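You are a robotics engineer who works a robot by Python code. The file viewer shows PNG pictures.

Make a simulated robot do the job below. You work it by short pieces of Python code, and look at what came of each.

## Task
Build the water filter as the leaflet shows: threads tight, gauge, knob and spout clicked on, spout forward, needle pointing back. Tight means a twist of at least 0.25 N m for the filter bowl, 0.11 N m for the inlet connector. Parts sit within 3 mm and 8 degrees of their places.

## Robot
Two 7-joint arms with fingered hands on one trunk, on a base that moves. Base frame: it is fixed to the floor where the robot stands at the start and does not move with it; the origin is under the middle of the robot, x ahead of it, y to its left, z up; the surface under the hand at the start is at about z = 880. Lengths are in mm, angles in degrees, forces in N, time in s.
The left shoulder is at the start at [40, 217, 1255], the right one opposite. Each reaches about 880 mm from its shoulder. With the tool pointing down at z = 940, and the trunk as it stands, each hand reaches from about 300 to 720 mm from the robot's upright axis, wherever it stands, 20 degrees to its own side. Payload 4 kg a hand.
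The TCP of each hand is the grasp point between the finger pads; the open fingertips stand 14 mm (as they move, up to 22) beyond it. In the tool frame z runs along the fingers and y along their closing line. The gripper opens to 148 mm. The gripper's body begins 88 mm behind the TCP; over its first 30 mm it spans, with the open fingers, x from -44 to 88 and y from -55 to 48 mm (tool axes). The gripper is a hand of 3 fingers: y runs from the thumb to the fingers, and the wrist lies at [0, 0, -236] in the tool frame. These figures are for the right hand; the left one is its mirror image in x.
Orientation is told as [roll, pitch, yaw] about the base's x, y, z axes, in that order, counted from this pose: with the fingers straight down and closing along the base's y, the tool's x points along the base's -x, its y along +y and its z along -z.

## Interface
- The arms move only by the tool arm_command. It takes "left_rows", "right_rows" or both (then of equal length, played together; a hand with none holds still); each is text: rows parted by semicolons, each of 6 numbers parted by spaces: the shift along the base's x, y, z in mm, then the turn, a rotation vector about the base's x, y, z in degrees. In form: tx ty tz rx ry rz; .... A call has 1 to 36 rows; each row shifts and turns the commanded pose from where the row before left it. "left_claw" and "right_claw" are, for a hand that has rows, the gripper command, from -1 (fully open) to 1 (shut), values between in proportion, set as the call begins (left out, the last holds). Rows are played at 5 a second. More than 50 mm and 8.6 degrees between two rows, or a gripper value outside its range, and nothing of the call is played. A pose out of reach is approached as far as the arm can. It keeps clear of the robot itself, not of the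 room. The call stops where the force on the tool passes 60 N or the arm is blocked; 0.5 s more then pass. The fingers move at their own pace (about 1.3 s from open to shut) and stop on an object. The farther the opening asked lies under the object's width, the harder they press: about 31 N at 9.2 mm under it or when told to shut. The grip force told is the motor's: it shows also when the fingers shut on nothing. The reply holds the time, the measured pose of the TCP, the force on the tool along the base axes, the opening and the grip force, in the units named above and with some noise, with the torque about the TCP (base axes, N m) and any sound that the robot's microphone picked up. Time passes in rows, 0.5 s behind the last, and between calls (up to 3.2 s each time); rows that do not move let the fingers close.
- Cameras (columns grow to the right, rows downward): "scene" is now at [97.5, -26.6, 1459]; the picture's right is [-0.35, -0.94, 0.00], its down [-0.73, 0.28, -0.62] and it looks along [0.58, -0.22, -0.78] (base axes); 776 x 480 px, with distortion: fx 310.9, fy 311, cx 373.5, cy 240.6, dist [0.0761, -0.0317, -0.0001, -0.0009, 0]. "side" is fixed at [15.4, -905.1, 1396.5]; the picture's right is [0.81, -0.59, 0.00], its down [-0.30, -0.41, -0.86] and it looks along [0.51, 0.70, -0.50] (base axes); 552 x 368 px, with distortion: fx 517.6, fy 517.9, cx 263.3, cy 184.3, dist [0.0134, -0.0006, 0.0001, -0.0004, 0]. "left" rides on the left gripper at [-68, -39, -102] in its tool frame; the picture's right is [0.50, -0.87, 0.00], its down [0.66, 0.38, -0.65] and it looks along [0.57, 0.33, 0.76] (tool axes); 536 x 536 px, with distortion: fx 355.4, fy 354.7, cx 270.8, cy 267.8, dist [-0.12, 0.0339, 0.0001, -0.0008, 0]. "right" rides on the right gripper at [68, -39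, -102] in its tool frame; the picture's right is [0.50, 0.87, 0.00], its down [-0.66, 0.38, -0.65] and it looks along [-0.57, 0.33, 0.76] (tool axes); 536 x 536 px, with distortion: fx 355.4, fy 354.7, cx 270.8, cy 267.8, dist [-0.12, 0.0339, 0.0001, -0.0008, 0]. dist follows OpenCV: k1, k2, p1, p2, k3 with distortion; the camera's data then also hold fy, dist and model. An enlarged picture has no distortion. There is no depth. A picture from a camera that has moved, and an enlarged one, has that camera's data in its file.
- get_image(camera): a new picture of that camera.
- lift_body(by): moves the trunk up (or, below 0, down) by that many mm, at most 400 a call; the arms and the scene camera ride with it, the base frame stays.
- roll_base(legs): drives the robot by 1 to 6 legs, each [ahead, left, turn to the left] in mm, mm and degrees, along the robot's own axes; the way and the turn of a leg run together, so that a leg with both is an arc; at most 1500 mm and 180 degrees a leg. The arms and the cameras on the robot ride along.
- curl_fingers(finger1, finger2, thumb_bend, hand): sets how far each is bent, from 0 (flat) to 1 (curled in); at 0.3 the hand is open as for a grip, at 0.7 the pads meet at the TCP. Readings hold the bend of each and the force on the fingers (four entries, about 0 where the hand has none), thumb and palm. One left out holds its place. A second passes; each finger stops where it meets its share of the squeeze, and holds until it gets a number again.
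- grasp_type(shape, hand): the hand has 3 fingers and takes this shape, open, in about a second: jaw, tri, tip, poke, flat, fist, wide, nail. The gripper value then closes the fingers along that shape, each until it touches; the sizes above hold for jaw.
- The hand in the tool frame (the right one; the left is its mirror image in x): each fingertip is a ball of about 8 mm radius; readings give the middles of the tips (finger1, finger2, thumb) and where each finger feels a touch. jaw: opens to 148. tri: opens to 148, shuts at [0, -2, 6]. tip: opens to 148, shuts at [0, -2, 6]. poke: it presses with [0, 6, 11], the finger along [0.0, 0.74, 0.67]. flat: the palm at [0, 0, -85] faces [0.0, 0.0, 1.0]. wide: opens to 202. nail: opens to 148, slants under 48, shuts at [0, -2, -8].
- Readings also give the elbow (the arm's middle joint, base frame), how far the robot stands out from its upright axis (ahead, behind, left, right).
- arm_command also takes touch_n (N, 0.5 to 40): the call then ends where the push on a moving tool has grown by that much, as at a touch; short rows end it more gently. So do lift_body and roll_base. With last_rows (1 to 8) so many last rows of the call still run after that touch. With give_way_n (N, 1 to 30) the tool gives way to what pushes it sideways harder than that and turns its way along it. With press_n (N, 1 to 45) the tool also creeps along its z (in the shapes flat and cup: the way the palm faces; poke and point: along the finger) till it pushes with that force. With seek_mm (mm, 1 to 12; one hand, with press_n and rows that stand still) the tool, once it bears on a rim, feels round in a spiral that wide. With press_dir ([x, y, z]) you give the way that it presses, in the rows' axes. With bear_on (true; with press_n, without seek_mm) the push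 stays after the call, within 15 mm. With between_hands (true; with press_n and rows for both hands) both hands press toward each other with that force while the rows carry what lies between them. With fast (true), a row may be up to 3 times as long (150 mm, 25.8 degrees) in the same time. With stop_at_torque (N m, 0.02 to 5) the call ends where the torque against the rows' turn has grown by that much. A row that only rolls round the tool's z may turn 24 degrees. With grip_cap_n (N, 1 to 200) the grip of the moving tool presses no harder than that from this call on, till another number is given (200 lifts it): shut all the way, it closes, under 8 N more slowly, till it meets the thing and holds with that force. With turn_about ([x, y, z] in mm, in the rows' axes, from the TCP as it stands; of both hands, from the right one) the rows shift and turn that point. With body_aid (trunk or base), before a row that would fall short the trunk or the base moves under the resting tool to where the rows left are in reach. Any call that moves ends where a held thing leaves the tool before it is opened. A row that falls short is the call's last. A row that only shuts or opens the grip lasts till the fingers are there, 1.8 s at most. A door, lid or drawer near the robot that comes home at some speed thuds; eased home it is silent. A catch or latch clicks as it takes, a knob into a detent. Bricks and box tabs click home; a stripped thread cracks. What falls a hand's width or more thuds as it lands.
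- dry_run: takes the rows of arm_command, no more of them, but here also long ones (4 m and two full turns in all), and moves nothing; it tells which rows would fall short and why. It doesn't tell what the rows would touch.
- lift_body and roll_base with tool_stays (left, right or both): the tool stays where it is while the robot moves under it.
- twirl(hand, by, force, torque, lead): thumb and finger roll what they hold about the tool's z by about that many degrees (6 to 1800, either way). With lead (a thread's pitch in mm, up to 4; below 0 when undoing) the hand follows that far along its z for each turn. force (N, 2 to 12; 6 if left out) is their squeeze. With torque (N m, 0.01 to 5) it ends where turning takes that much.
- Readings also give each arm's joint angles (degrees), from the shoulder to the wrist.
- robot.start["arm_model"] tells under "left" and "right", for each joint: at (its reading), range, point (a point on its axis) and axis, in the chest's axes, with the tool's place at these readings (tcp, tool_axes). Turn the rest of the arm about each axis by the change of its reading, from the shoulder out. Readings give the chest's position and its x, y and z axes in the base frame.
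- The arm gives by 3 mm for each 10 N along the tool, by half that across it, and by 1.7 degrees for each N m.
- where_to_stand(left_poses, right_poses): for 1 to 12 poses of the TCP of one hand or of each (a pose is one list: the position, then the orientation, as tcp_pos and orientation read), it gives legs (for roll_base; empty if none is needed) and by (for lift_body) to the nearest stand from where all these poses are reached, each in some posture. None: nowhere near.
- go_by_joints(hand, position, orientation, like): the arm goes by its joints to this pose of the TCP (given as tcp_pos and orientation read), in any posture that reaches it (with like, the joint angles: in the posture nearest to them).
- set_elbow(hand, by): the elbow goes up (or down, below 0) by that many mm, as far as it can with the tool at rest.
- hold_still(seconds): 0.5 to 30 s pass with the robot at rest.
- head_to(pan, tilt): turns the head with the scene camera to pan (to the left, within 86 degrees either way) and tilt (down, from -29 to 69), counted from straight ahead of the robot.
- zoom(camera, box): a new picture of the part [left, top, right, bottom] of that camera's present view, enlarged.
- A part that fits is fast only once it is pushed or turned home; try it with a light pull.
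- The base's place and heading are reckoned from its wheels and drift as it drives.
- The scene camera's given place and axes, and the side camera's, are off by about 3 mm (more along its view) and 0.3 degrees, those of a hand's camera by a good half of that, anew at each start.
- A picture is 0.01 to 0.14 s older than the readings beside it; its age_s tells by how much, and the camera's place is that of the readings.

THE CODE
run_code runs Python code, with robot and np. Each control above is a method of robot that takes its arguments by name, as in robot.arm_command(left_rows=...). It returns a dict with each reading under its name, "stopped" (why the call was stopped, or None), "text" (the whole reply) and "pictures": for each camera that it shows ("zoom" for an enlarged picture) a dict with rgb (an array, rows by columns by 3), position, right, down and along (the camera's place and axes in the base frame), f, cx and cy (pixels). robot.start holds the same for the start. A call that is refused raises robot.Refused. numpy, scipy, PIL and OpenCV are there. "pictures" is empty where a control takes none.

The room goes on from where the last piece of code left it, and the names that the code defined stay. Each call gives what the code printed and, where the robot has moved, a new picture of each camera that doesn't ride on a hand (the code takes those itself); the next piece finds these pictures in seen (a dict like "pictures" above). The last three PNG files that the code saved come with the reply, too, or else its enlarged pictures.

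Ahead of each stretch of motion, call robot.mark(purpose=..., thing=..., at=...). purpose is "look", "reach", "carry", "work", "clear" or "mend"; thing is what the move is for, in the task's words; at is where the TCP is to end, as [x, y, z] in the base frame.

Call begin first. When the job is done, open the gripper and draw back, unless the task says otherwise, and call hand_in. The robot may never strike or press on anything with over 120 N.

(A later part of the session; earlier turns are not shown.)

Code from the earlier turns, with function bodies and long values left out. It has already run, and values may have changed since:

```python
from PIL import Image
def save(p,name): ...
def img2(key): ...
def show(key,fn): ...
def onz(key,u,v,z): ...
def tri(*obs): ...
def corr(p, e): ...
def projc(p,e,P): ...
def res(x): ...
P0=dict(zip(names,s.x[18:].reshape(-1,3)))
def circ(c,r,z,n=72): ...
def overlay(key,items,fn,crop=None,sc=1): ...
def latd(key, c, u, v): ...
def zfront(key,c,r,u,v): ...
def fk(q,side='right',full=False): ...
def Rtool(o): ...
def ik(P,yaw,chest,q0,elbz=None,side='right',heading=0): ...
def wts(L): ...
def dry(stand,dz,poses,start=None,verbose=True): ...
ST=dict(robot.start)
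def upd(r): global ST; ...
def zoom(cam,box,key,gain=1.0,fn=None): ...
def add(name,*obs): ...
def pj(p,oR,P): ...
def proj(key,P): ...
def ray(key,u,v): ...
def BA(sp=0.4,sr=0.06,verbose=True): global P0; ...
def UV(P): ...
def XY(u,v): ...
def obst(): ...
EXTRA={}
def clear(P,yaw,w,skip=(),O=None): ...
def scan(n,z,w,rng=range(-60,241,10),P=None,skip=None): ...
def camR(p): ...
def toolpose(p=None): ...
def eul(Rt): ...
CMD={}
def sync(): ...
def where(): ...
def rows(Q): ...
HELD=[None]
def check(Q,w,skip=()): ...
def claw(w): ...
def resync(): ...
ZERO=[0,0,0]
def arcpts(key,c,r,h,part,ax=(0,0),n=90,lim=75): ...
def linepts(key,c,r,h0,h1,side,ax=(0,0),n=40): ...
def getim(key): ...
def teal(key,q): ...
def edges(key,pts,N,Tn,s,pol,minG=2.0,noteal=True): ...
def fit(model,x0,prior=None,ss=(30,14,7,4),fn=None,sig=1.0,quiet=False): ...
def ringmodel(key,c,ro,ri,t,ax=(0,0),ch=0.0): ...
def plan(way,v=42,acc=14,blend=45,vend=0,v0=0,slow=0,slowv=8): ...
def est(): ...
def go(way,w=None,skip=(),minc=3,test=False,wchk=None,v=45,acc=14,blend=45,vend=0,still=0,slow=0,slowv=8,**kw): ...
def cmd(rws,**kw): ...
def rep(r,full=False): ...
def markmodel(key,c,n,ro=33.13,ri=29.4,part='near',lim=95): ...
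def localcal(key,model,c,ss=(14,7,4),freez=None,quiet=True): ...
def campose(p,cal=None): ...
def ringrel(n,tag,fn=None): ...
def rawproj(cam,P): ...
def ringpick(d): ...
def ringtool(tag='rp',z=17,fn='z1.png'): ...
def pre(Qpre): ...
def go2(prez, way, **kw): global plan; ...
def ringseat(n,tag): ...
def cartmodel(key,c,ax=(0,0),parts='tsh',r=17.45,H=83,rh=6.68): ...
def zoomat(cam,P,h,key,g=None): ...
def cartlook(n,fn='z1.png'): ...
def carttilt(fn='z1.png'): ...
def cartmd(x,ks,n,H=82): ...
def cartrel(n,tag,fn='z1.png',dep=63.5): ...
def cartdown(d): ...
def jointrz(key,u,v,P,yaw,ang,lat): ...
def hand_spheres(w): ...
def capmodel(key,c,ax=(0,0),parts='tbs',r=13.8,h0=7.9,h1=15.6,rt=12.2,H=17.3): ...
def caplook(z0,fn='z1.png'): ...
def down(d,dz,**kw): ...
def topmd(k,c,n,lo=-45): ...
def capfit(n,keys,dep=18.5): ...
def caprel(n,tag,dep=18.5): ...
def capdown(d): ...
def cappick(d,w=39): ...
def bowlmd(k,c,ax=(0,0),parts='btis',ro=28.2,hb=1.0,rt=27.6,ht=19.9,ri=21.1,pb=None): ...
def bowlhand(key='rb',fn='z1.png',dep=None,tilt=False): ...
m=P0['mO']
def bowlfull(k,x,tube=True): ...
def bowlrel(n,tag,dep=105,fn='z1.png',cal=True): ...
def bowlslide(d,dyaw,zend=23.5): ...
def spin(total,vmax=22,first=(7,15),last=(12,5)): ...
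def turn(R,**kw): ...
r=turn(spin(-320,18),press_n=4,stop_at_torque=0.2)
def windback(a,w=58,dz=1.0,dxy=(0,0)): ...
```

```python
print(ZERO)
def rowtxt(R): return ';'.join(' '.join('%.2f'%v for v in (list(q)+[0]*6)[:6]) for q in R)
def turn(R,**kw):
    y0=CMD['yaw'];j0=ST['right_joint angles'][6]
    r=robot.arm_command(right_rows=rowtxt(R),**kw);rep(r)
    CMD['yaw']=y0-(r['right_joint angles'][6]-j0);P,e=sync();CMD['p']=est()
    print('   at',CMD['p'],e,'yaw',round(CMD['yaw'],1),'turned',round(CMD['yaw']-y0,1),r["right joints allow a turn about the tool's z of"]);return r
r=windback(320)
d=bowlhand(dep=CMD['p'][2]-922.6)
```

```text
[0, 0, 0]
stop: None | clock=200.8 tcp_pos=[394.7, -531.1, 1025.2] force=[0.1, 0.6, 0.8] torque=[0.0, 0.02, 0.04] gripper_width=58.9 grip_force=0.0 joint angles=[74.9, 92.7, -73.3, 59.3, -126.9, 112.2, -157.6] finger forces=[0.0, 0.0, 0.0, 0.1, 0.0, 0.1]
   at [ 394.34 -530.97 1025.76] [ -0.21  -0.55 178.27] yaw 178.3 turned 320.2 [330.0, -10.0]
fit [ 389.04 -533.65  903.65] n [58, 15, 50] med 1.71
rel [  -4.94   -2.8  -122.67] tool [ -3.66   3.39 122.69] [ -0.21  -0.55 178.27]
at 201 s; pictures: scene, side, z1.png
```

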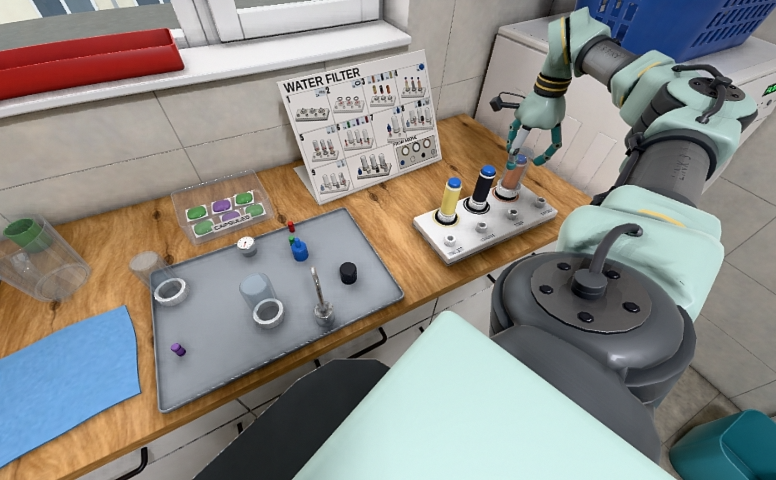

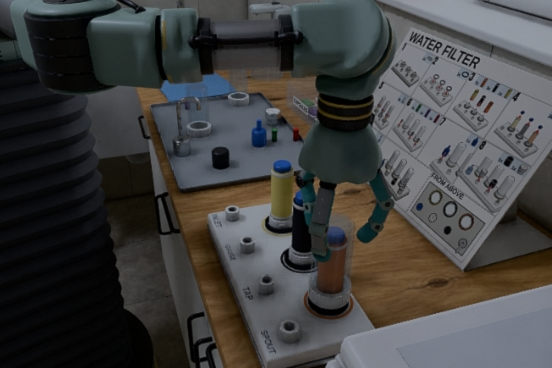

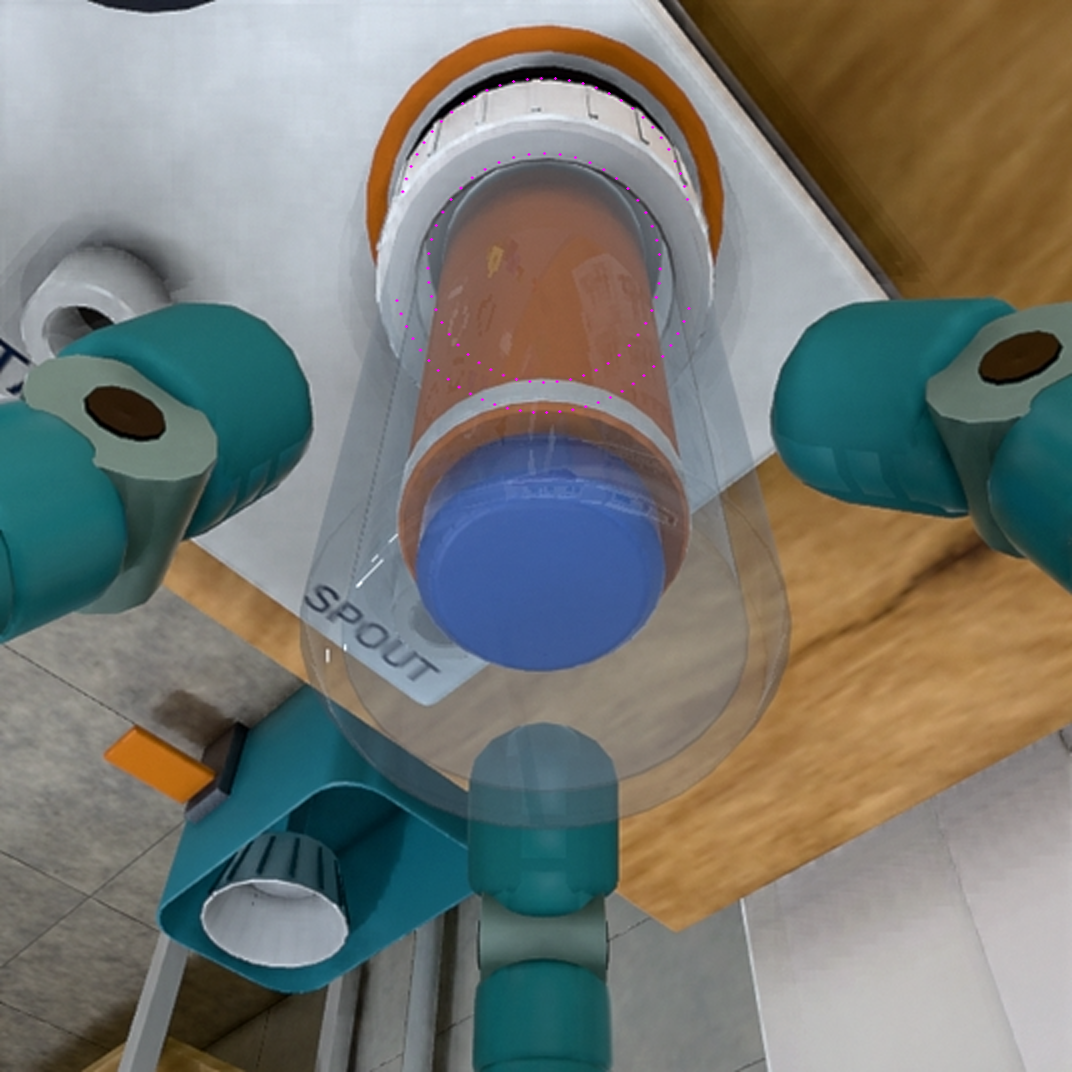

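```python
r=turn([ZERO]*2+spin(-320,21),right_claw=1,grip_cap_n=14,press_n=4,stop_at_torque=0.2)
d,tl=bowlrel('O','45',dep=CMD['p'][2]-920)
```

```text
stop: None | clock=206.6 tcp_pos=[394.6, -529.8, 1022.0] force=[-1.4, -1.6, 4.3] torque=[-0.02, -0.01, 0.06] gripper_width=47.1 grip_force=14.0 joint angles=[66.6, 92.8, -66.8, 59.2, -124.5, 110.1, 163.5] finger forces=[12.7, 14.0, 0.1, 0.1, 11.2, 0.1]
   extra: {'right_touch': [[21.2, 13.3, 5.6], [-23.0, 12.7, 5.2], [-0.6, -24.1, 5.3]]}
   at [ 394.91 -530.33 1022.23] [  -0.22   -0.09 -141.96] yaw -142.0 turned -320.2 [10.0, -330.0]
side [-0.03 -0.39  0.  ] scene [-0.82  1.67  0.  ] 
fit [ 394.16 -530.85  919.86   -0.06   -0.12] n [58, 15, 64, 14, 16, 17, 34, 60, 14, 59, 16, 12, 36, 40] med 0.73
offset bottom [0.17 0.04 9.06] tilt [-0.06 -0.12] at grip [-0.04  0.14]
at 207 s; pictures: scene, side, z1.png, z1_1.png
```

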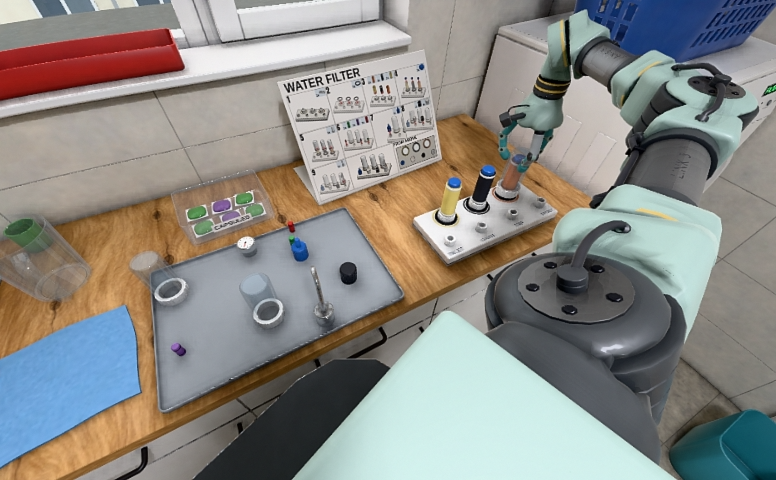

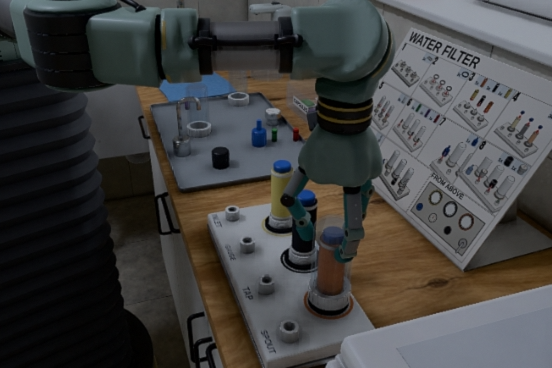

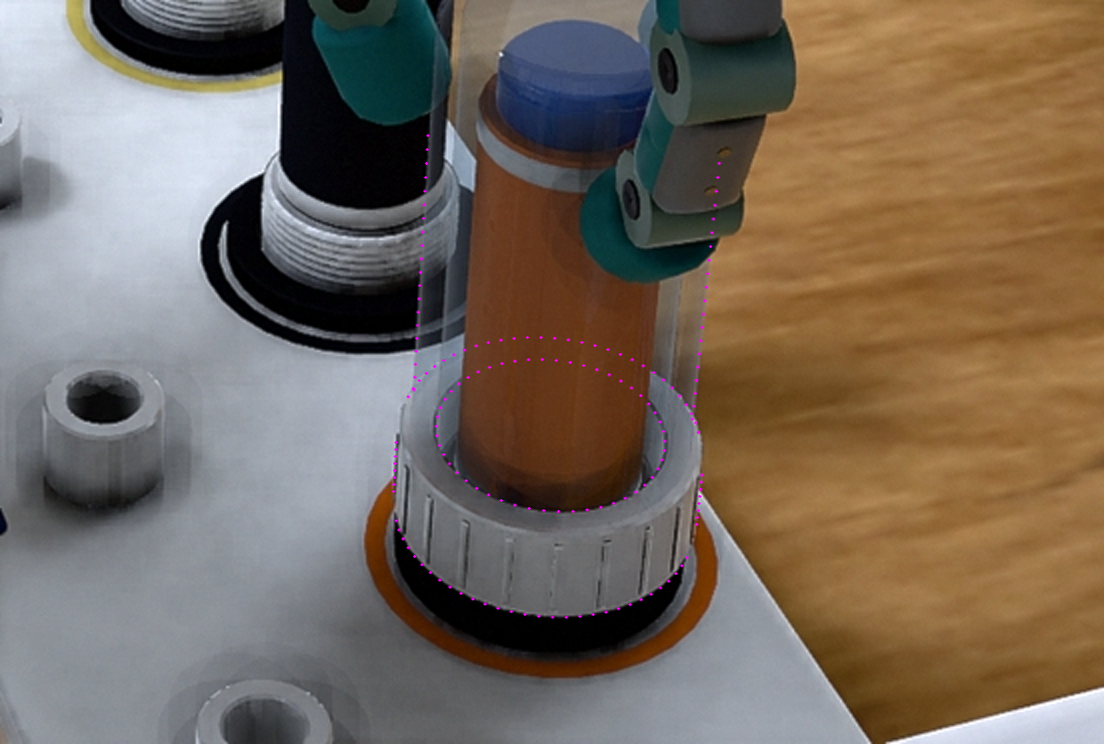

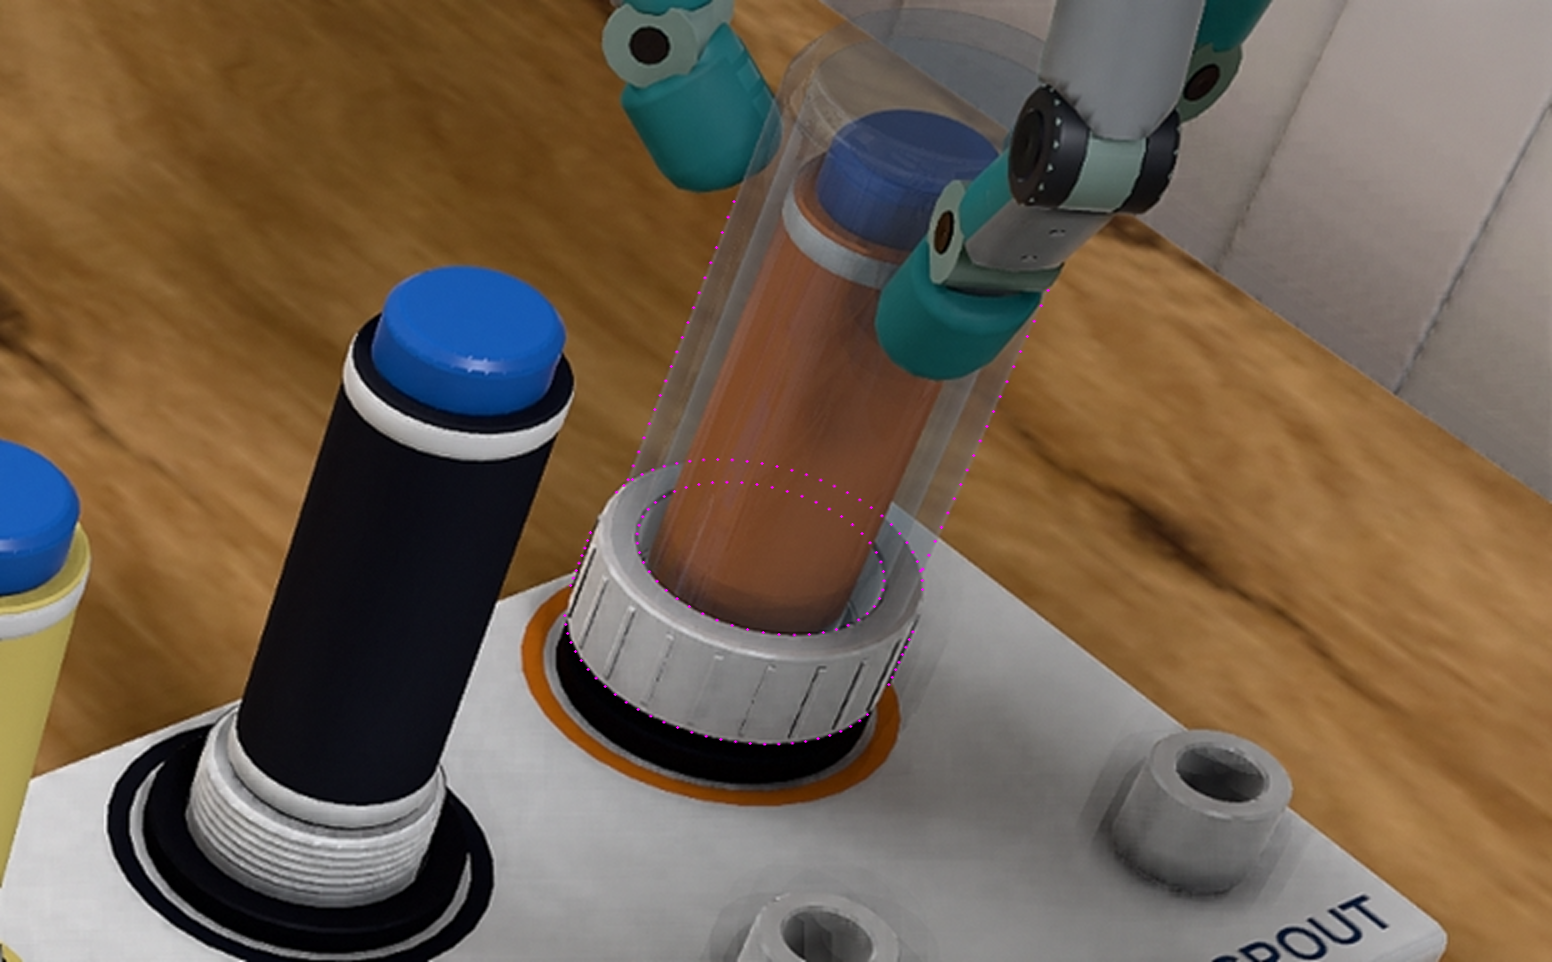

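```python
r=windback(320,dz=1.5,dxy=(-.3,-.3))
r=turn([ZERO]*2+spin(-320,11,first=(6,),last=(5,)),right_claw=1,grip_cap_n=8.5,press_n=4,stop_at_torque=0.22)
d,tl=bowlrel('O','46',dep=CMD['p'][2]-917.5)
```

```text
stop: None | clock=211.1 tcp_pos=[394.6, -530.3, 1022.0] force=[-0.1, 0.6, 0.5] torque=[0.0, 0.0, 0.01] gripper_width=58.8 grip_force=0.0 joint angles=[49.7, 93.3, -51.5, 59.0, -122.4, 109.2, -156.2] finger forces=[0.0, 0.0, 0.0, 0.0, 0.0, 0.0]
   at [ 394.46 -530.77 1022.32] [ -0.26  -0.35 178.08] yaw 178.1 turned 320.0 [330.0, -10.0]
stop: None | clock=219.2 tcp_pos=[395.1, -530.3, 1018.1] force=[0.8, -2.1, 2.9] torque=[-0.05, -0.03, 0.07] gripper_width=48.4 grip_force=8.1 joint angles=[48.5, 93.7, -51.9, 59.6, -120.1, 106.8, 165.4] finger forces=[7.1, 8.1, 0.1, 0.0, 4.6, 0.0]
   extra: {'right_touch': [[21.6, 12.9, 4.7], [-22.2, 13.1, 4.8], [-0.2, -25.8, 5.6]]}
   at [ 394.53 -529.99 1018.06] [   0.11   -0.04 -142.35] yaw -142.4 turned -320.4 [0.0, -340.0]
side [-0.08 -0.41  0.  ] scene [-1.15  1.96  0.  ] 
fit [ 394.25 -531.    917.19   -0.22   -0.23] n [60, 15, 59, 10, 10, 20, 37, 60, 15, 59, 11, 4, 37, 40] med 0.88
offset bottom [ 0.26 -0.11  6.39] tilt [-0.22 -0.23] at grip [-0.13  0.28]
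at 219 s; pictures: scene, side, z1.png, z1_1.png
```

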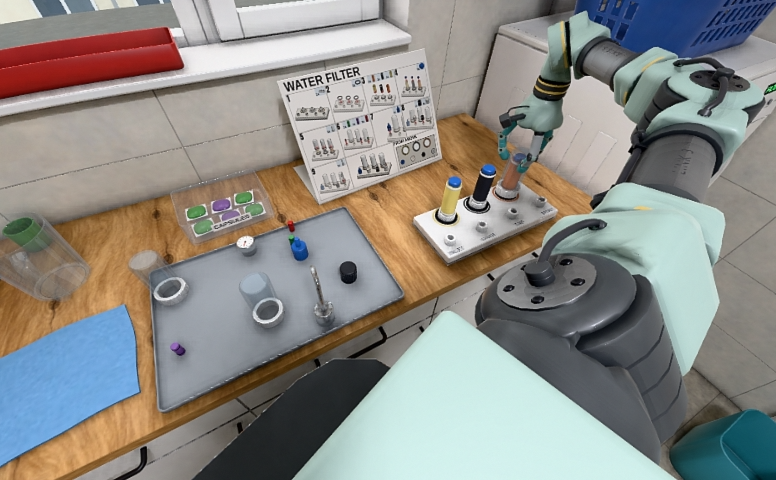

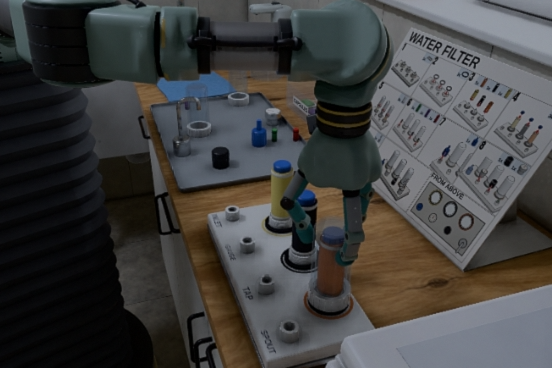

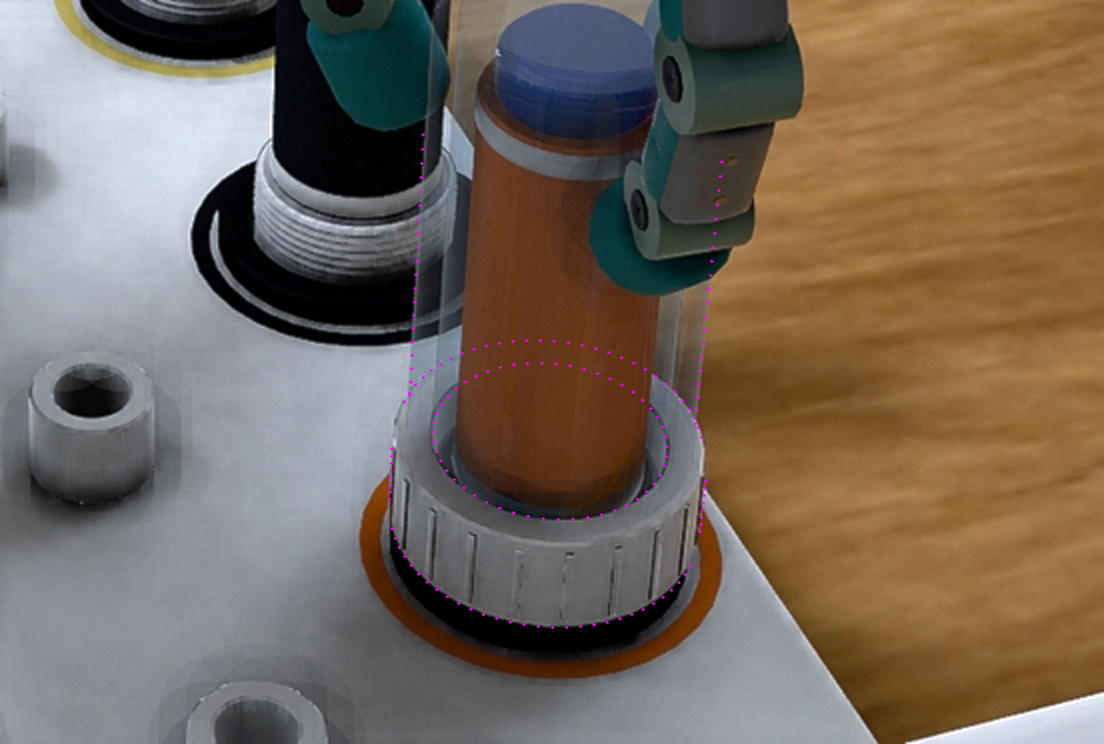

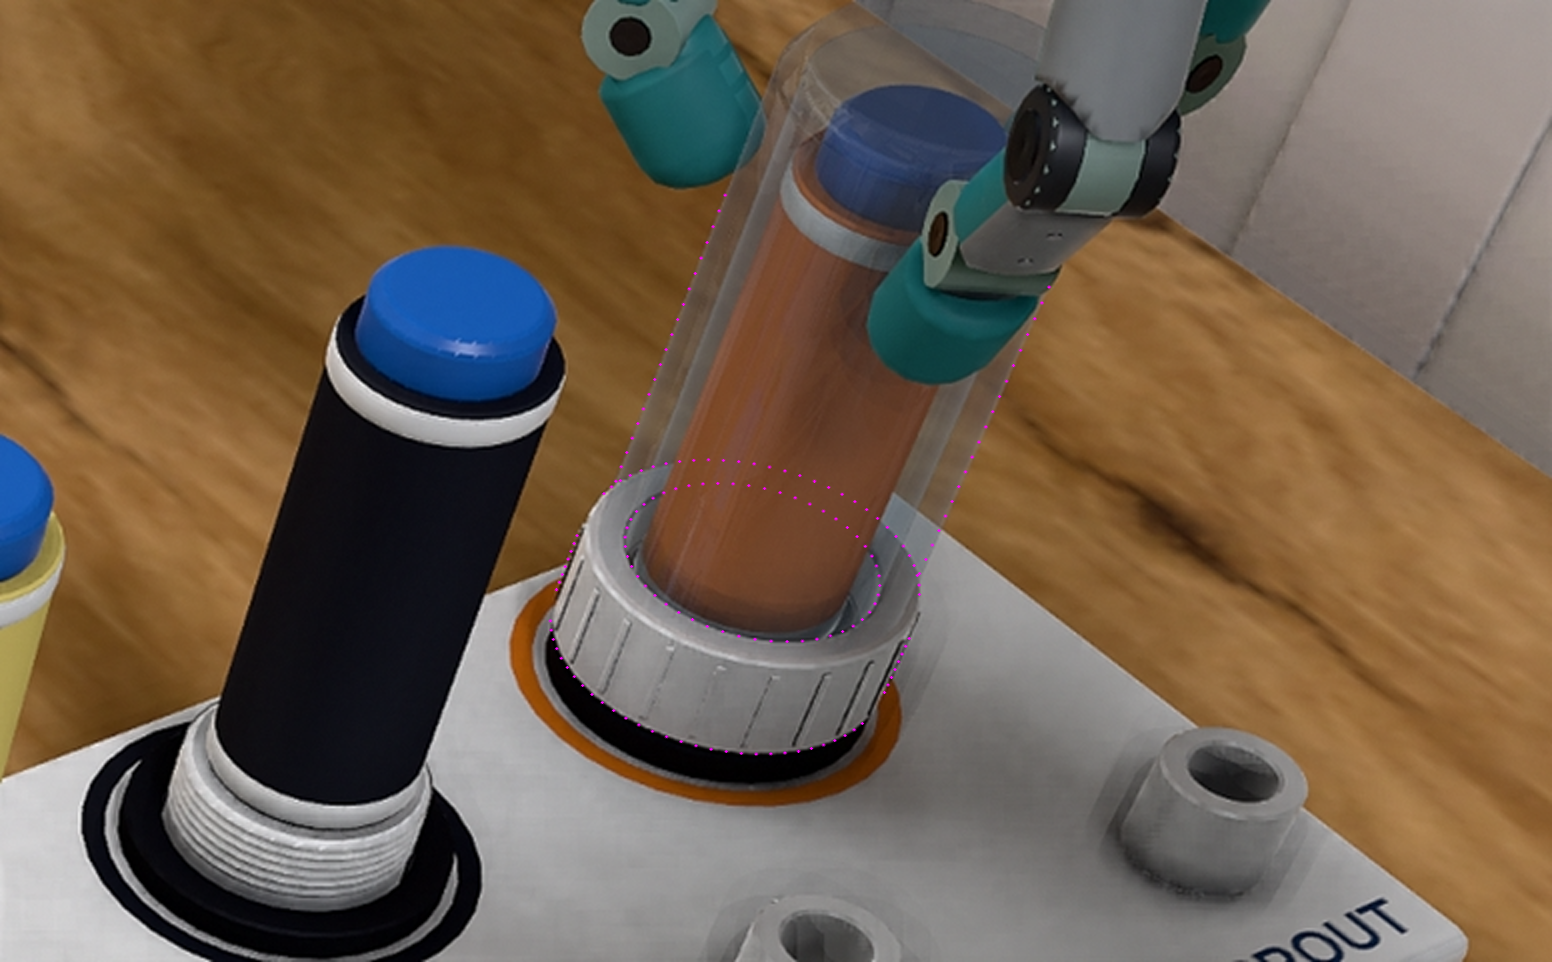

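```python
r=windback(320,dz=2,dxy=(-.3,-.4))
r=turn([ZERO]*2+spin(-230,7,first=(5,),last=(5,)),right_claw=1,grip_cap_n=10,press_n=4,stop_at_torque=0.30)
print(r['text'])
d,tl=bowlrel('O','47',dep=CMD['p'][2]-916)
```

```text
stop: None | clock=223.7 tcp_pos=[393.4, -531.8, 1018.2] force=[0.7, -0.1, 0.2] torque=[-0.04, -0.01, -0.03] gripper_width=58.5 grip_force=0.1 joint angles=[31.0, 94.5, -37.2, 58.5, -116.5, 105.4, -155.0] finger forces=[0.0, 0.1, 0.1, 0.0, 0.0, 0.0]
   at [ 393.64 -531.7  1019.02] [ -0.48  -0.23 177.96] yaw 178.0 turned 320.3 [320.0, -20.0]
stop: stopped in row 25 (right hand): the torque grew by the amount asked; the commanded pose is now the measured one | clock=230.5 tcp_pos=[394.3, -530.7, 1015.1] force=[1.4, 0.3, 1.7] torque=[0.03, 0.04, 0.3] gripper_width=47.7 grip_force=9.8 joint angles=[33.1, 95.4, -41.1, 60.1, -114.0, 102.5, -7.9] finger forces=[8.5, 9.7, 0.0, 0.1, 9.0, 0.0]
   extra: {'right_touch': [[22.6, 10.8, 5.2], [-21.3, 13.0, 5.1], [-0.3, -26.4, 5.1]], 'stopped in row 25 (right hand)': 'the torque grew by the amount asked; the commanded pose is now the measured one'}
   at [ 393.76 -530.75 1015.72] [-0.45 -0.21 33.07] yaw 33.1 turned -144.9 [180.0, -160.0]
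clock: 230.5
left_tcp_pos: [471.2, 571.1, 1070.8]
left_orientation: [0.1, 0.2, 0.3]
left_force: [0.5, 0.0, -0.7]
left_torque: [-0.04, 0.01, 0.03]
left_gripper_width: 148.1
left_grip_force: 0.1
left_shape: jaw
left_bend: [0.3, 0.3, 0.3]
left_finger forces: [0.0, 0.1, 0.0, 0.0, 0.0, 0.0]
left_fingertips: [[-71.4, 40.3, 6.4], [70.4, 40.5, 6.5], [0.1, -81.7, 5.9]]
left_joint angles: [104.7, 72.3, -94.5, 128.9, -119.3, 116.0, -71.9]
left_elbow: [290.0, 785.1, 1279.5]
right_tcp_pos: [394.3, -530.7, 1015.1]
right_orientation: [-0.3, 0.0, 32.9]
right_force: [1.4, 0.3, 1.7]
right_torque: [0.03, 0.04, 0.3]
right_gripper_width: 47.7
right_grip_force: 9.8
right_shape: jaw
right_bend: [0.58, 0.58, 0.57]
right_finger forces: [8.5, 9.7, 0.0, 0.1, 9.0, 0.0]
right_fingertips: [[27.2, 13.0, 4.8], [-25.9, 15.9, 4.0], [0.3, -30.7, 5.3]]
right_touch: [[22.6, 10.8, 5.2], [-21.3, 13.0, 5.1], [-0.3, -26.4, 5.1]]
right_joint angles: [33.1, 95.4, -41.1, 60.1, -114.0, 102.5, -7.9]
right_elbow: [169.6, -349.5, 1270.7]
right joints allow a turn about the tool's z of: [180.0, -160.0]
trunk travel left (down, up): [-417.0, 89.0]
robot x, y, heading: [119.6, 229.9, 0.6]
stands out: [449.0, 276.0, 622.0, 859.0]
chest position: [122.1, 228.8, 1245.9]
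chest axes: [[1.0, 0.0053, -0.0025], [-0.0053, 1.0, 0.0008], [0.0025, -0.0008, 1.0]]
head pan, tilt: [-45.9, 49.0]
stopped in row 25 (right hand): the torque grew by the amount asked; the commanded pose is now the measured one
side [-0.09 -0.41  0.  ] scene [-1.11  1.95  0.  ] 
fit [ 394.23 -530.99  916.13   -0.33   -0.38] n [60, 15, 59, 14, 16, 18, 25, 60, 15, 62, 10, 16, 34, 26] med 0.76
offset bottom [ 0.24 -0.1   5.33] tilt [-0.33 -0.38] at grip [-0.42  0.47]
at 230 s; pictures: scene, side, z1.png, z1_1.png
```

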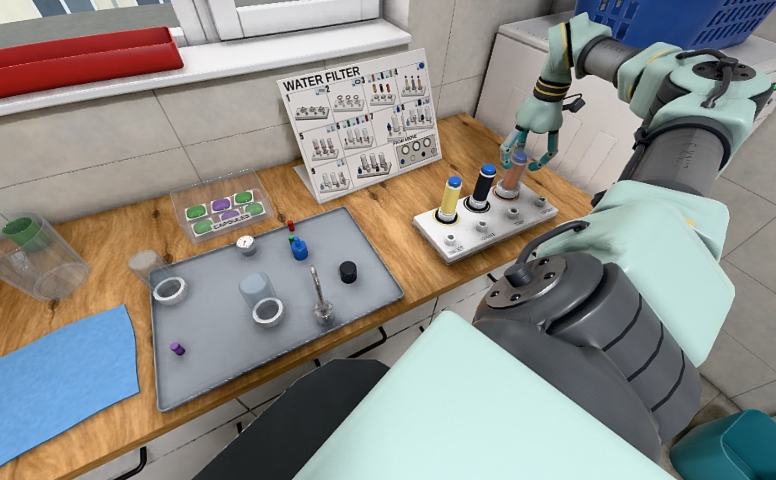

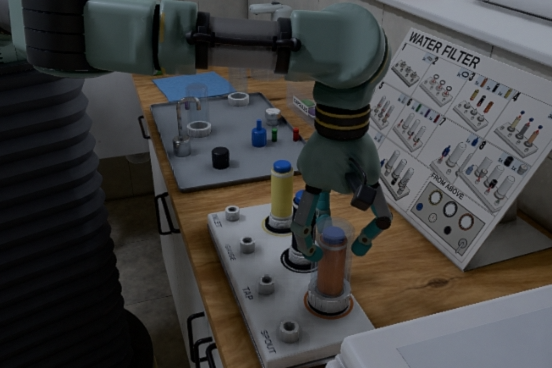

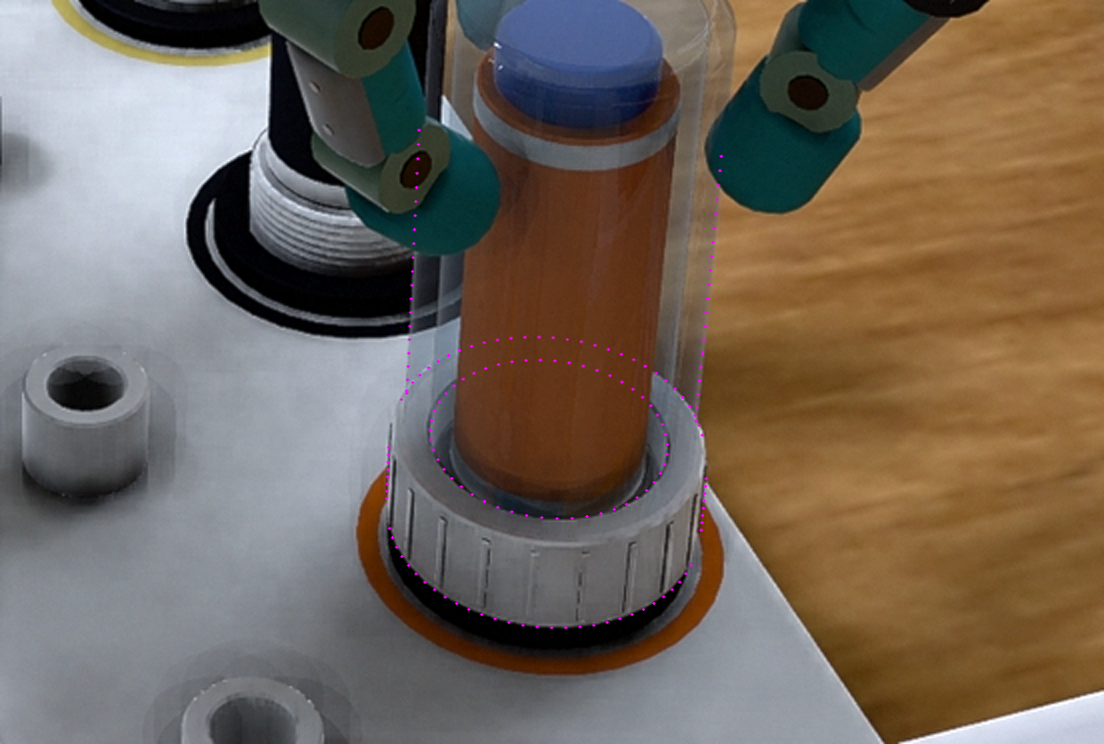

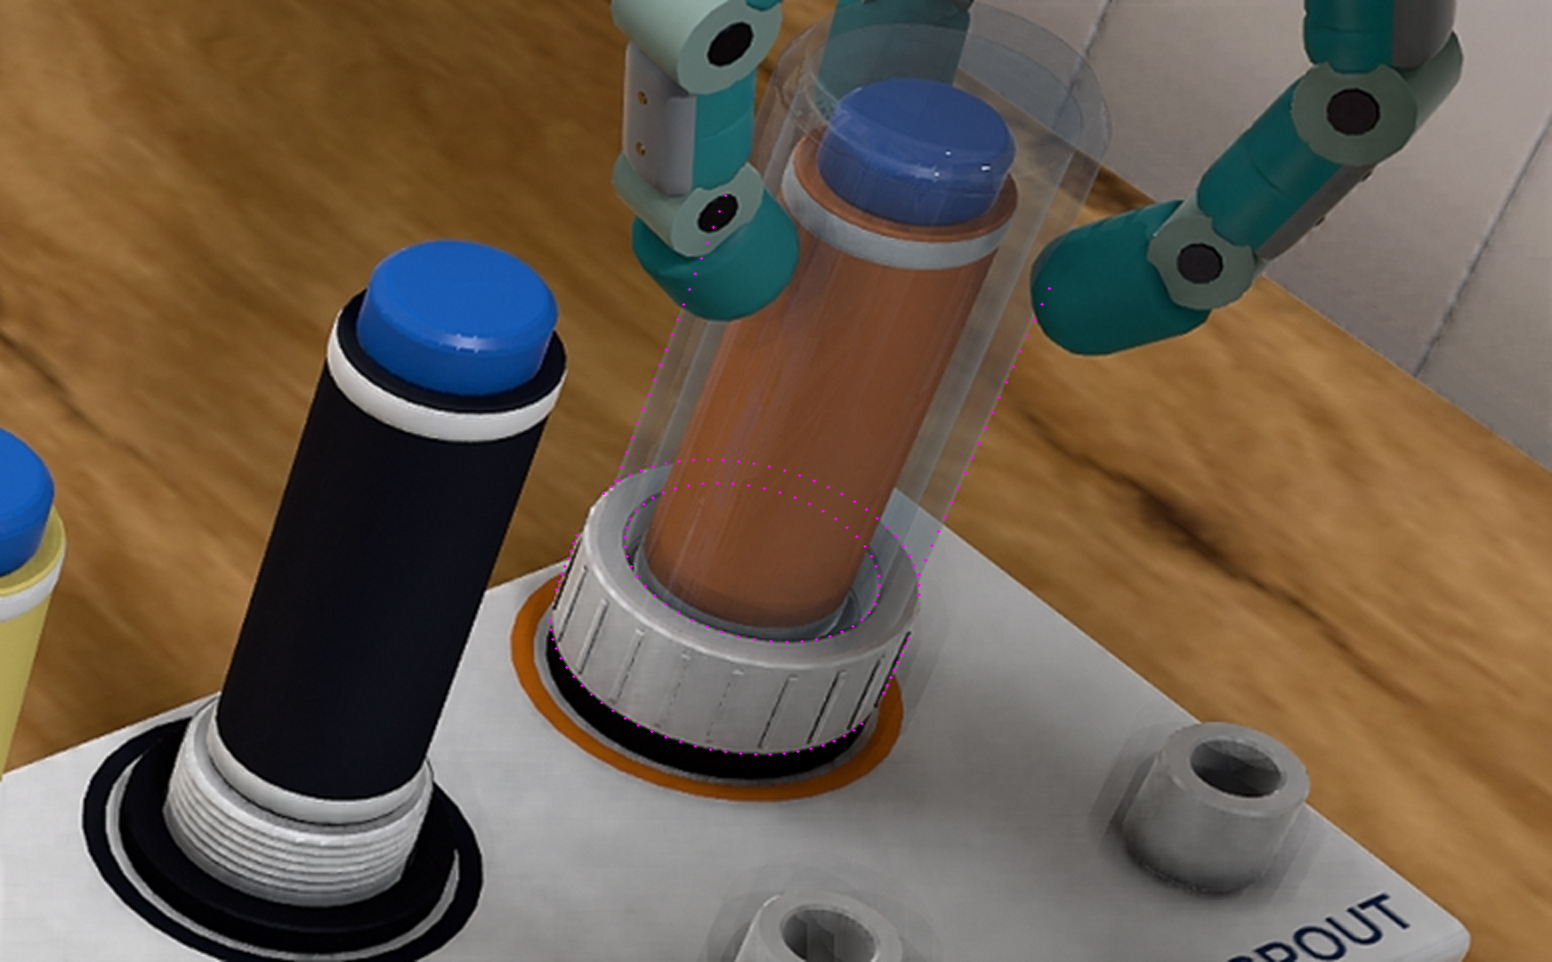

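```python
zoom('side',[310,275,350,302],'t0',1.8)
r=turn([[0,0,0,0,0,-2]]*9,right_claw=1,grip_cap_n=14,stop_at_torque=0.08)
zoom('side',[310,275,350,302],'t1',1.8)
Image.fromarray(np.vstack([img2('t0')[::2,::2],img2('t1')[::2,::2]])).save('z1.png')
```

```text
stop: stopped in row 3 (right hand): the torque grew by the amount asked; the commanded pose is now the measured one | clock=231.3 tcp_pos=[394.4, -530.9, 1015.0] force=[-0.8, 0.0, 0.0] torque=[0.02, 0.01, 0.35] gripper_width=47.3 grip_force=14.0 joint angles=[32.7, 95.0, -40.2, 59.7, -114.9, 103.5, -7.5] finger forces=[11.7, 13.4, 0.1, 0.0, 12.1, 0.0]
   extra: {'right_touch': [[21.9, 12.2, 4.6], [-21.4, 13.1, 5.4], [0.3, -25.9, 5.5]], 'stopped in row 3 (right hand)': 'the torque grew by the amount asked; the commanded pose is now the measured one'}
   at [ 393.54 -531.19 1015.7 ] [-0.08 -0.21 32.05] yaw 32.1 turned -1.0 [180.0, -160.0]
at 231 s; pictures: scene, side, z1.png
```

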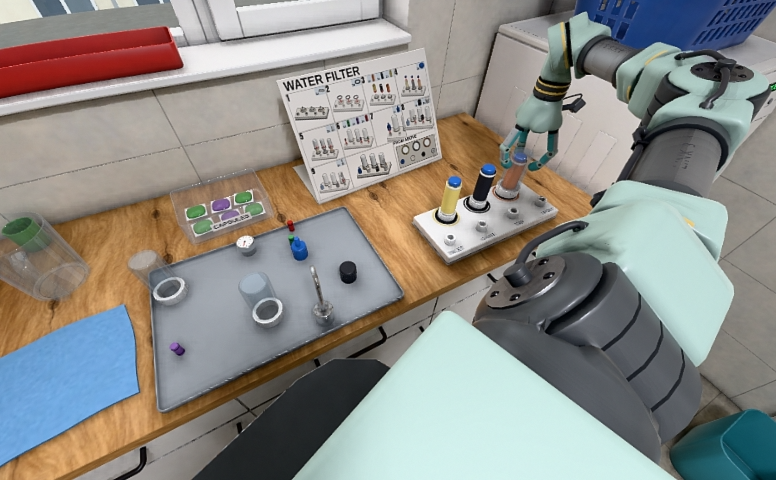

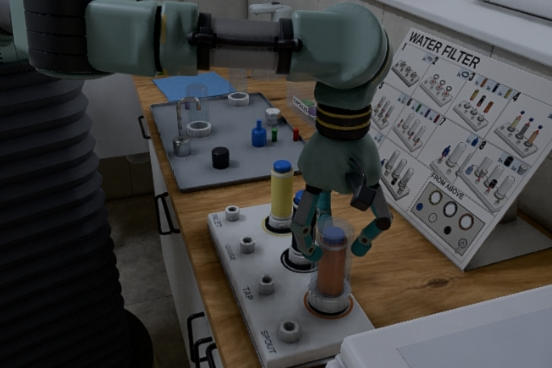

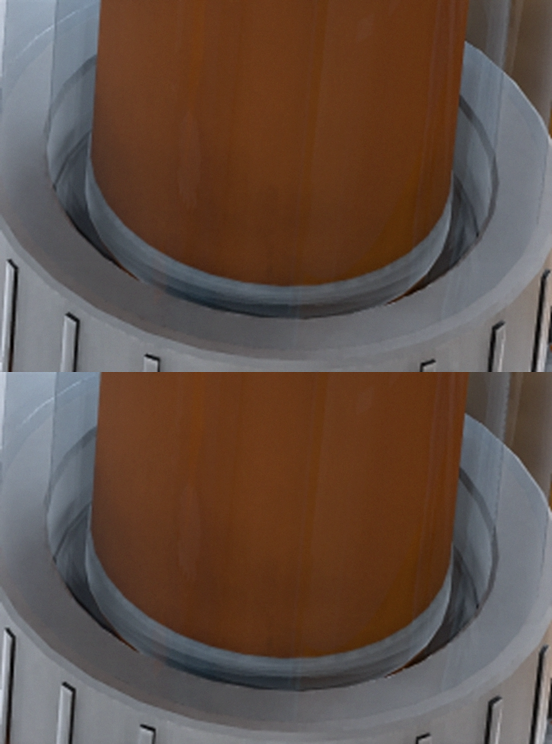

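```python
HELD[0]=None
def bowlobst(n): m=P0['m'+n];EXTRA[n+'cart']=[(m,25.6,1029),(m,22.6,1033),(m,28.8,936)]
bowlobst('O')
for z in (1022,1016): scan('mK',z,58,range(0,120,10),skip=('Kcart','pinK'))
scan('bowl2',987,72,range(40,170,10))
b=P0['bowl2']+[.3,.3,0];P=CMD['p']
way=[[P[0],P[1],1066,36],[b[0]+5,b[1]-80,1062,122],[b[0],b[1],1052,133],[b[0],b[1],987,135]]
Q=go2([0],way,w=72,test=True,blend=[(16,40),40,(40,35)]);print(np.round(Q))
```

```text
mK 0:19Oct 10:24Oct 20:27Yct 30:22Yct 40:20Yct 50:22Yct 60:25Yct 70:22Oct 80:15Oct 90:10Oct 100:8Oct 110:9Oct
mK 0:16Oct 10:22Oct 20:25Yct 30:20Yct 40:18Yct 50:19Yct 60:23Yct 70:22Oct 80:15Oct 90:9Oct 100:7Oct 110:8Oct
bowl2 40:51spB 50:42spB 60:36spB 70:30spB 80:27spB 90:25spB 100:26spB 110:31spB 120:39spB 130:48spB 140:59spB 150:60spB 160:51spB
rows 22 clear (9.1, 'Ocart', array([ 394., -531., 1016.,   32.])) every row is in reach
[[ 394. -531. 1016.   32.]
 [ 394. -531. 1016.   32.]
 [ 394. -531. 1025.   33.]
 [ 394. -531. 1048.   35.]
 [ 401. -505. 1065.   40.]
 [ 414. -464. 1066.   47.]
 [ 426. -423. 1065.   53.]
 [ 439. -381. 1065.   60.]
 [ 451. -340. 1065.   66.]
 [ 463. -299. 1064.   72.]
 [ 476. -257. 1064.   79.]
 [ 488. -216. 1064.   85.]
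 [ 500. -175. 1063.   92.]
 [ 513. -133. 1063.   98.]
 [ 525.  -92. 1063.  105.]
 [ 538.  -51. 1062.  111.]
 [ 550.   -9. 1062.  118.]
 [ 556.   33. 1060.  124.]
 [ 554.   75. 1053.  130.]
 [ 553.   96. 1029.  134.]
 [ 553.   97. 1006.  134.]
 [ 553.   97.  992.  135.]
 [ 553.   97.  987.  135.]]
at 231 s; pictures: scene, side
```

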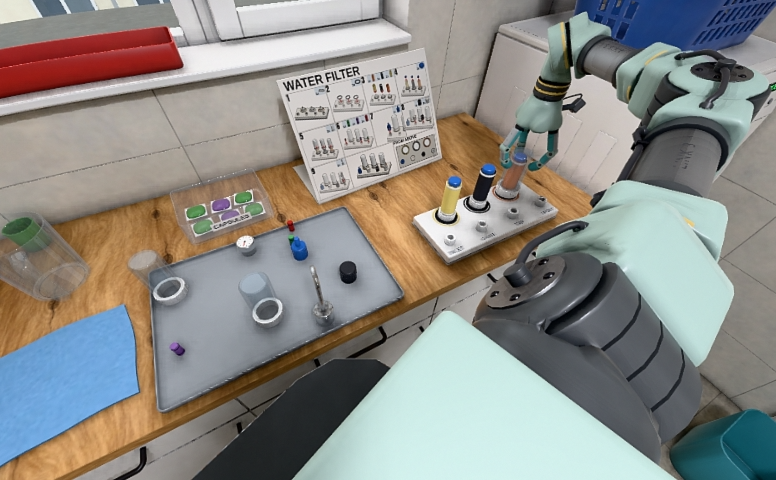

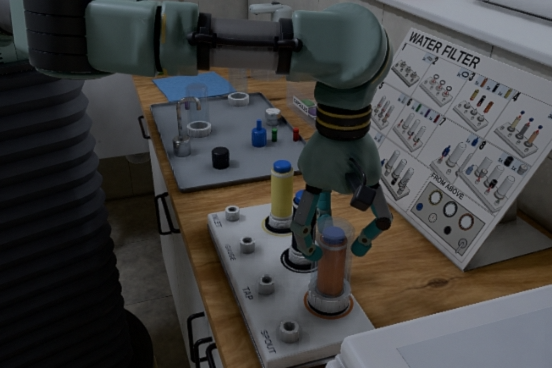

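```python
def simpath(Q,q=None,chest=None):
    q=np.array(ST['right_joint angles'] if q is None else q,float);chest=np.array(ST['chest position'] if chest is None else chest)
    for a,b in zip(Q[:-1],Q[1:]):
        for t in np.linspace(.2,1,5):
            w=a+(b-a)*t;q,e,el=ik(w[:3],w[3],chest,q)
        print(np.round(b),np.round(q),np.round(el))
simpath(Q)
print(robot.dry_run(right_rows=rows(Q))['text'])
```

```text
[ 394. -531. 1016.   32.] [  33.   92.  -37.   58. -121.  107.   -9.] [ 178. -354. 1258.]
[ 394. -531. 1025.   33.] [  34.   92.  -35.   58. -123.  110.  -11.] [ 178. -354. 1259.]
[ 394. -531. 1048.   35.] [  35.   92.  -30.   58. -130.  117.  -17.] [ 179. -354. 1260.]
[ 401. -505. 1065.   40.] [  35.   95.  -32.   66. -127.  117.  -16.] [ 168. -354. 1274.]
[ 414. -464. 1066.   47.] [  37.   97.  -36.   77. -122.  114.  -11.] [ 158. -353. 1284.]
[ 426. -423. 1065.   53.] [  38.   98.  -37.   86. -121.  113.   -8.] [ 156. -353. 1286.]
[ 439. -381. 1065.   60.] [  39.   96.  -35.   94. -123.  115.   -7.] [ 161. -353. 1280.]
[ 451. -340. 1065.   66.] [  39.   93.  -32.  101. -127.  119.   -7.] [ 174. -354. 1266.]
[ 463. -299. 1064.   72.] [  41.   88.  -29.  106. -134.  127.  -10.] [ 195. -353. 1242.]
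[ 476. -257. 1064.   79.] [  47.   82.  -32.  111. -141.  136.  -14.] [ 224. -347. 1219.]
[ 488. -216. 1064.   85.] [  54.   76.  -37.  114. -146.  142.  -17.] [ 256. -339. 1205.]
[ 500. -175. 1063.   92.] [  60.   70.  -42.  117. -149.  146.  -18.] [ 290. -326. 1195.]
[ 513. -133. 1063.   98.] [  64.   65.  -46.  118. -151.  149.  -20.] [ 325. -309. 1190.]
[ 525.  -92. 1063.  105.] [  68.   58.  -50.  119. -152.  150.  -21.] [ 360. -287. 1187.]
[ 538.  -51. 1062.  111.] [  71.   52.  -54.  118. -153.  151.  -22.] [ 393. -262. 1186.]
[ 550.   -9. 1062.  118.] [  74.   46.  -57.  116. -154.  151.  -23.] [ 423. -232. 1186.]
[ 556.   33. 1060.  124.] [  75.   39.  -60.  115. -154.  150.  -24.] [ 449. -200. 1185.]
[ 554.   75. 1053.  130.] [  75.   34.  -61.  115. -155.  150.  -24.] [ 469. -168. 1180.]
[ 553.   96. 1029.  134.] [  72.   31.  -63.  114. -156.  147.  -24.] [ 474. -152. 1163.]
[ 553.   97. 1006.  134.] [  69.   31.  -63.  114. -158.  145.  -24.] [ 469. -151. 1146.]
[553.  97. 992. 135.] [  68.   31.  -64.  114. -159.  143.  -24.] [ 465. -152. 1136.]
[553.  97. 987. 135.] [  67.   31.  -64.  114. -159.  143.  -24.] [ 464. -152. 1133.]
every row is in reach
right fingertips at the last pose, as now bent (base frame): [[561.0, 69.0, 981.0], [524.0, 105.0, 981.0], [576.0, 119.0, 981.0]]
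at 231 s; pictures: scene, side
```

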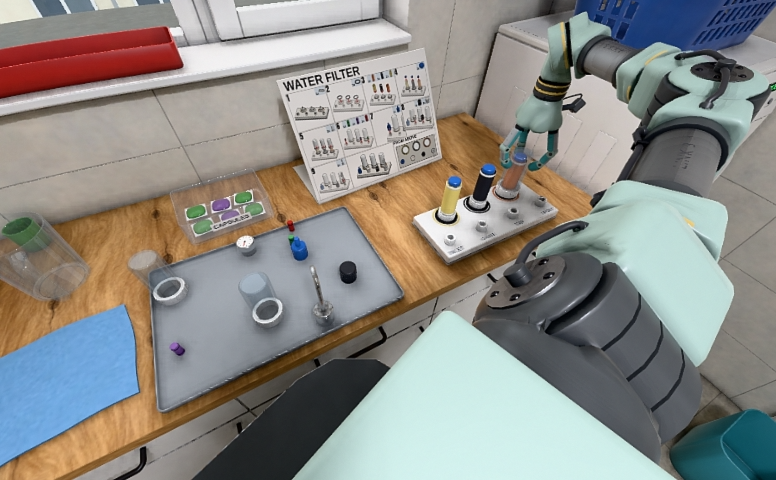

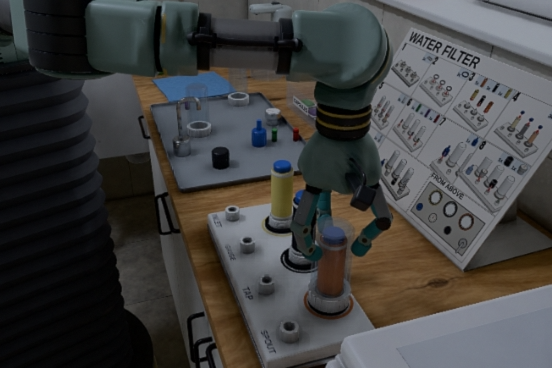

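```python
robot.mark(purpose='reach',thing='filter bowl',at=[b[0],b[1],987])
r=go2([0],way,w=72,blend=[(16,40),40,(40,35)])
print(r['right_elbow'],r['chest position'])
d=bowlhand()
```

```text
rows 22 clear (9.1, 'Ocart', array([ 394., -531., 1016.,   32.])) every row is in reach
stop: None | clock=237.7 tcp_pos=[553.3, 97.4, 984.9] force=[0.2, 0.1, 0.7] torque=[-0.03, -0.01, 0.02] gripper_width=71.7 grip_force=0.0 joint angles=[76.0, 34.4, -75.8, 116.4, -141.9, 125.0, -8.0] finger forces=[0.0, 0.1, 0.1, 0.1, 0.1, 0.1]
   est [552.9   97.41 985.65] aim [553.07  97.31 987.   135.  ] [ -0.26  -0.1  134.43]
[470.7, -169.3, 1178.3] [123.9, 230.2, 1245.9]
fit [551.88  98.3  881.14] n [60, 60, 99] med 0.81
rel [  -0.45    0.78 -103.91] tool [ -0.7    0.24 103.91] [ -0.26  -0.1  134.43]
at 238 s; pictures: scene, side, z1.png
```

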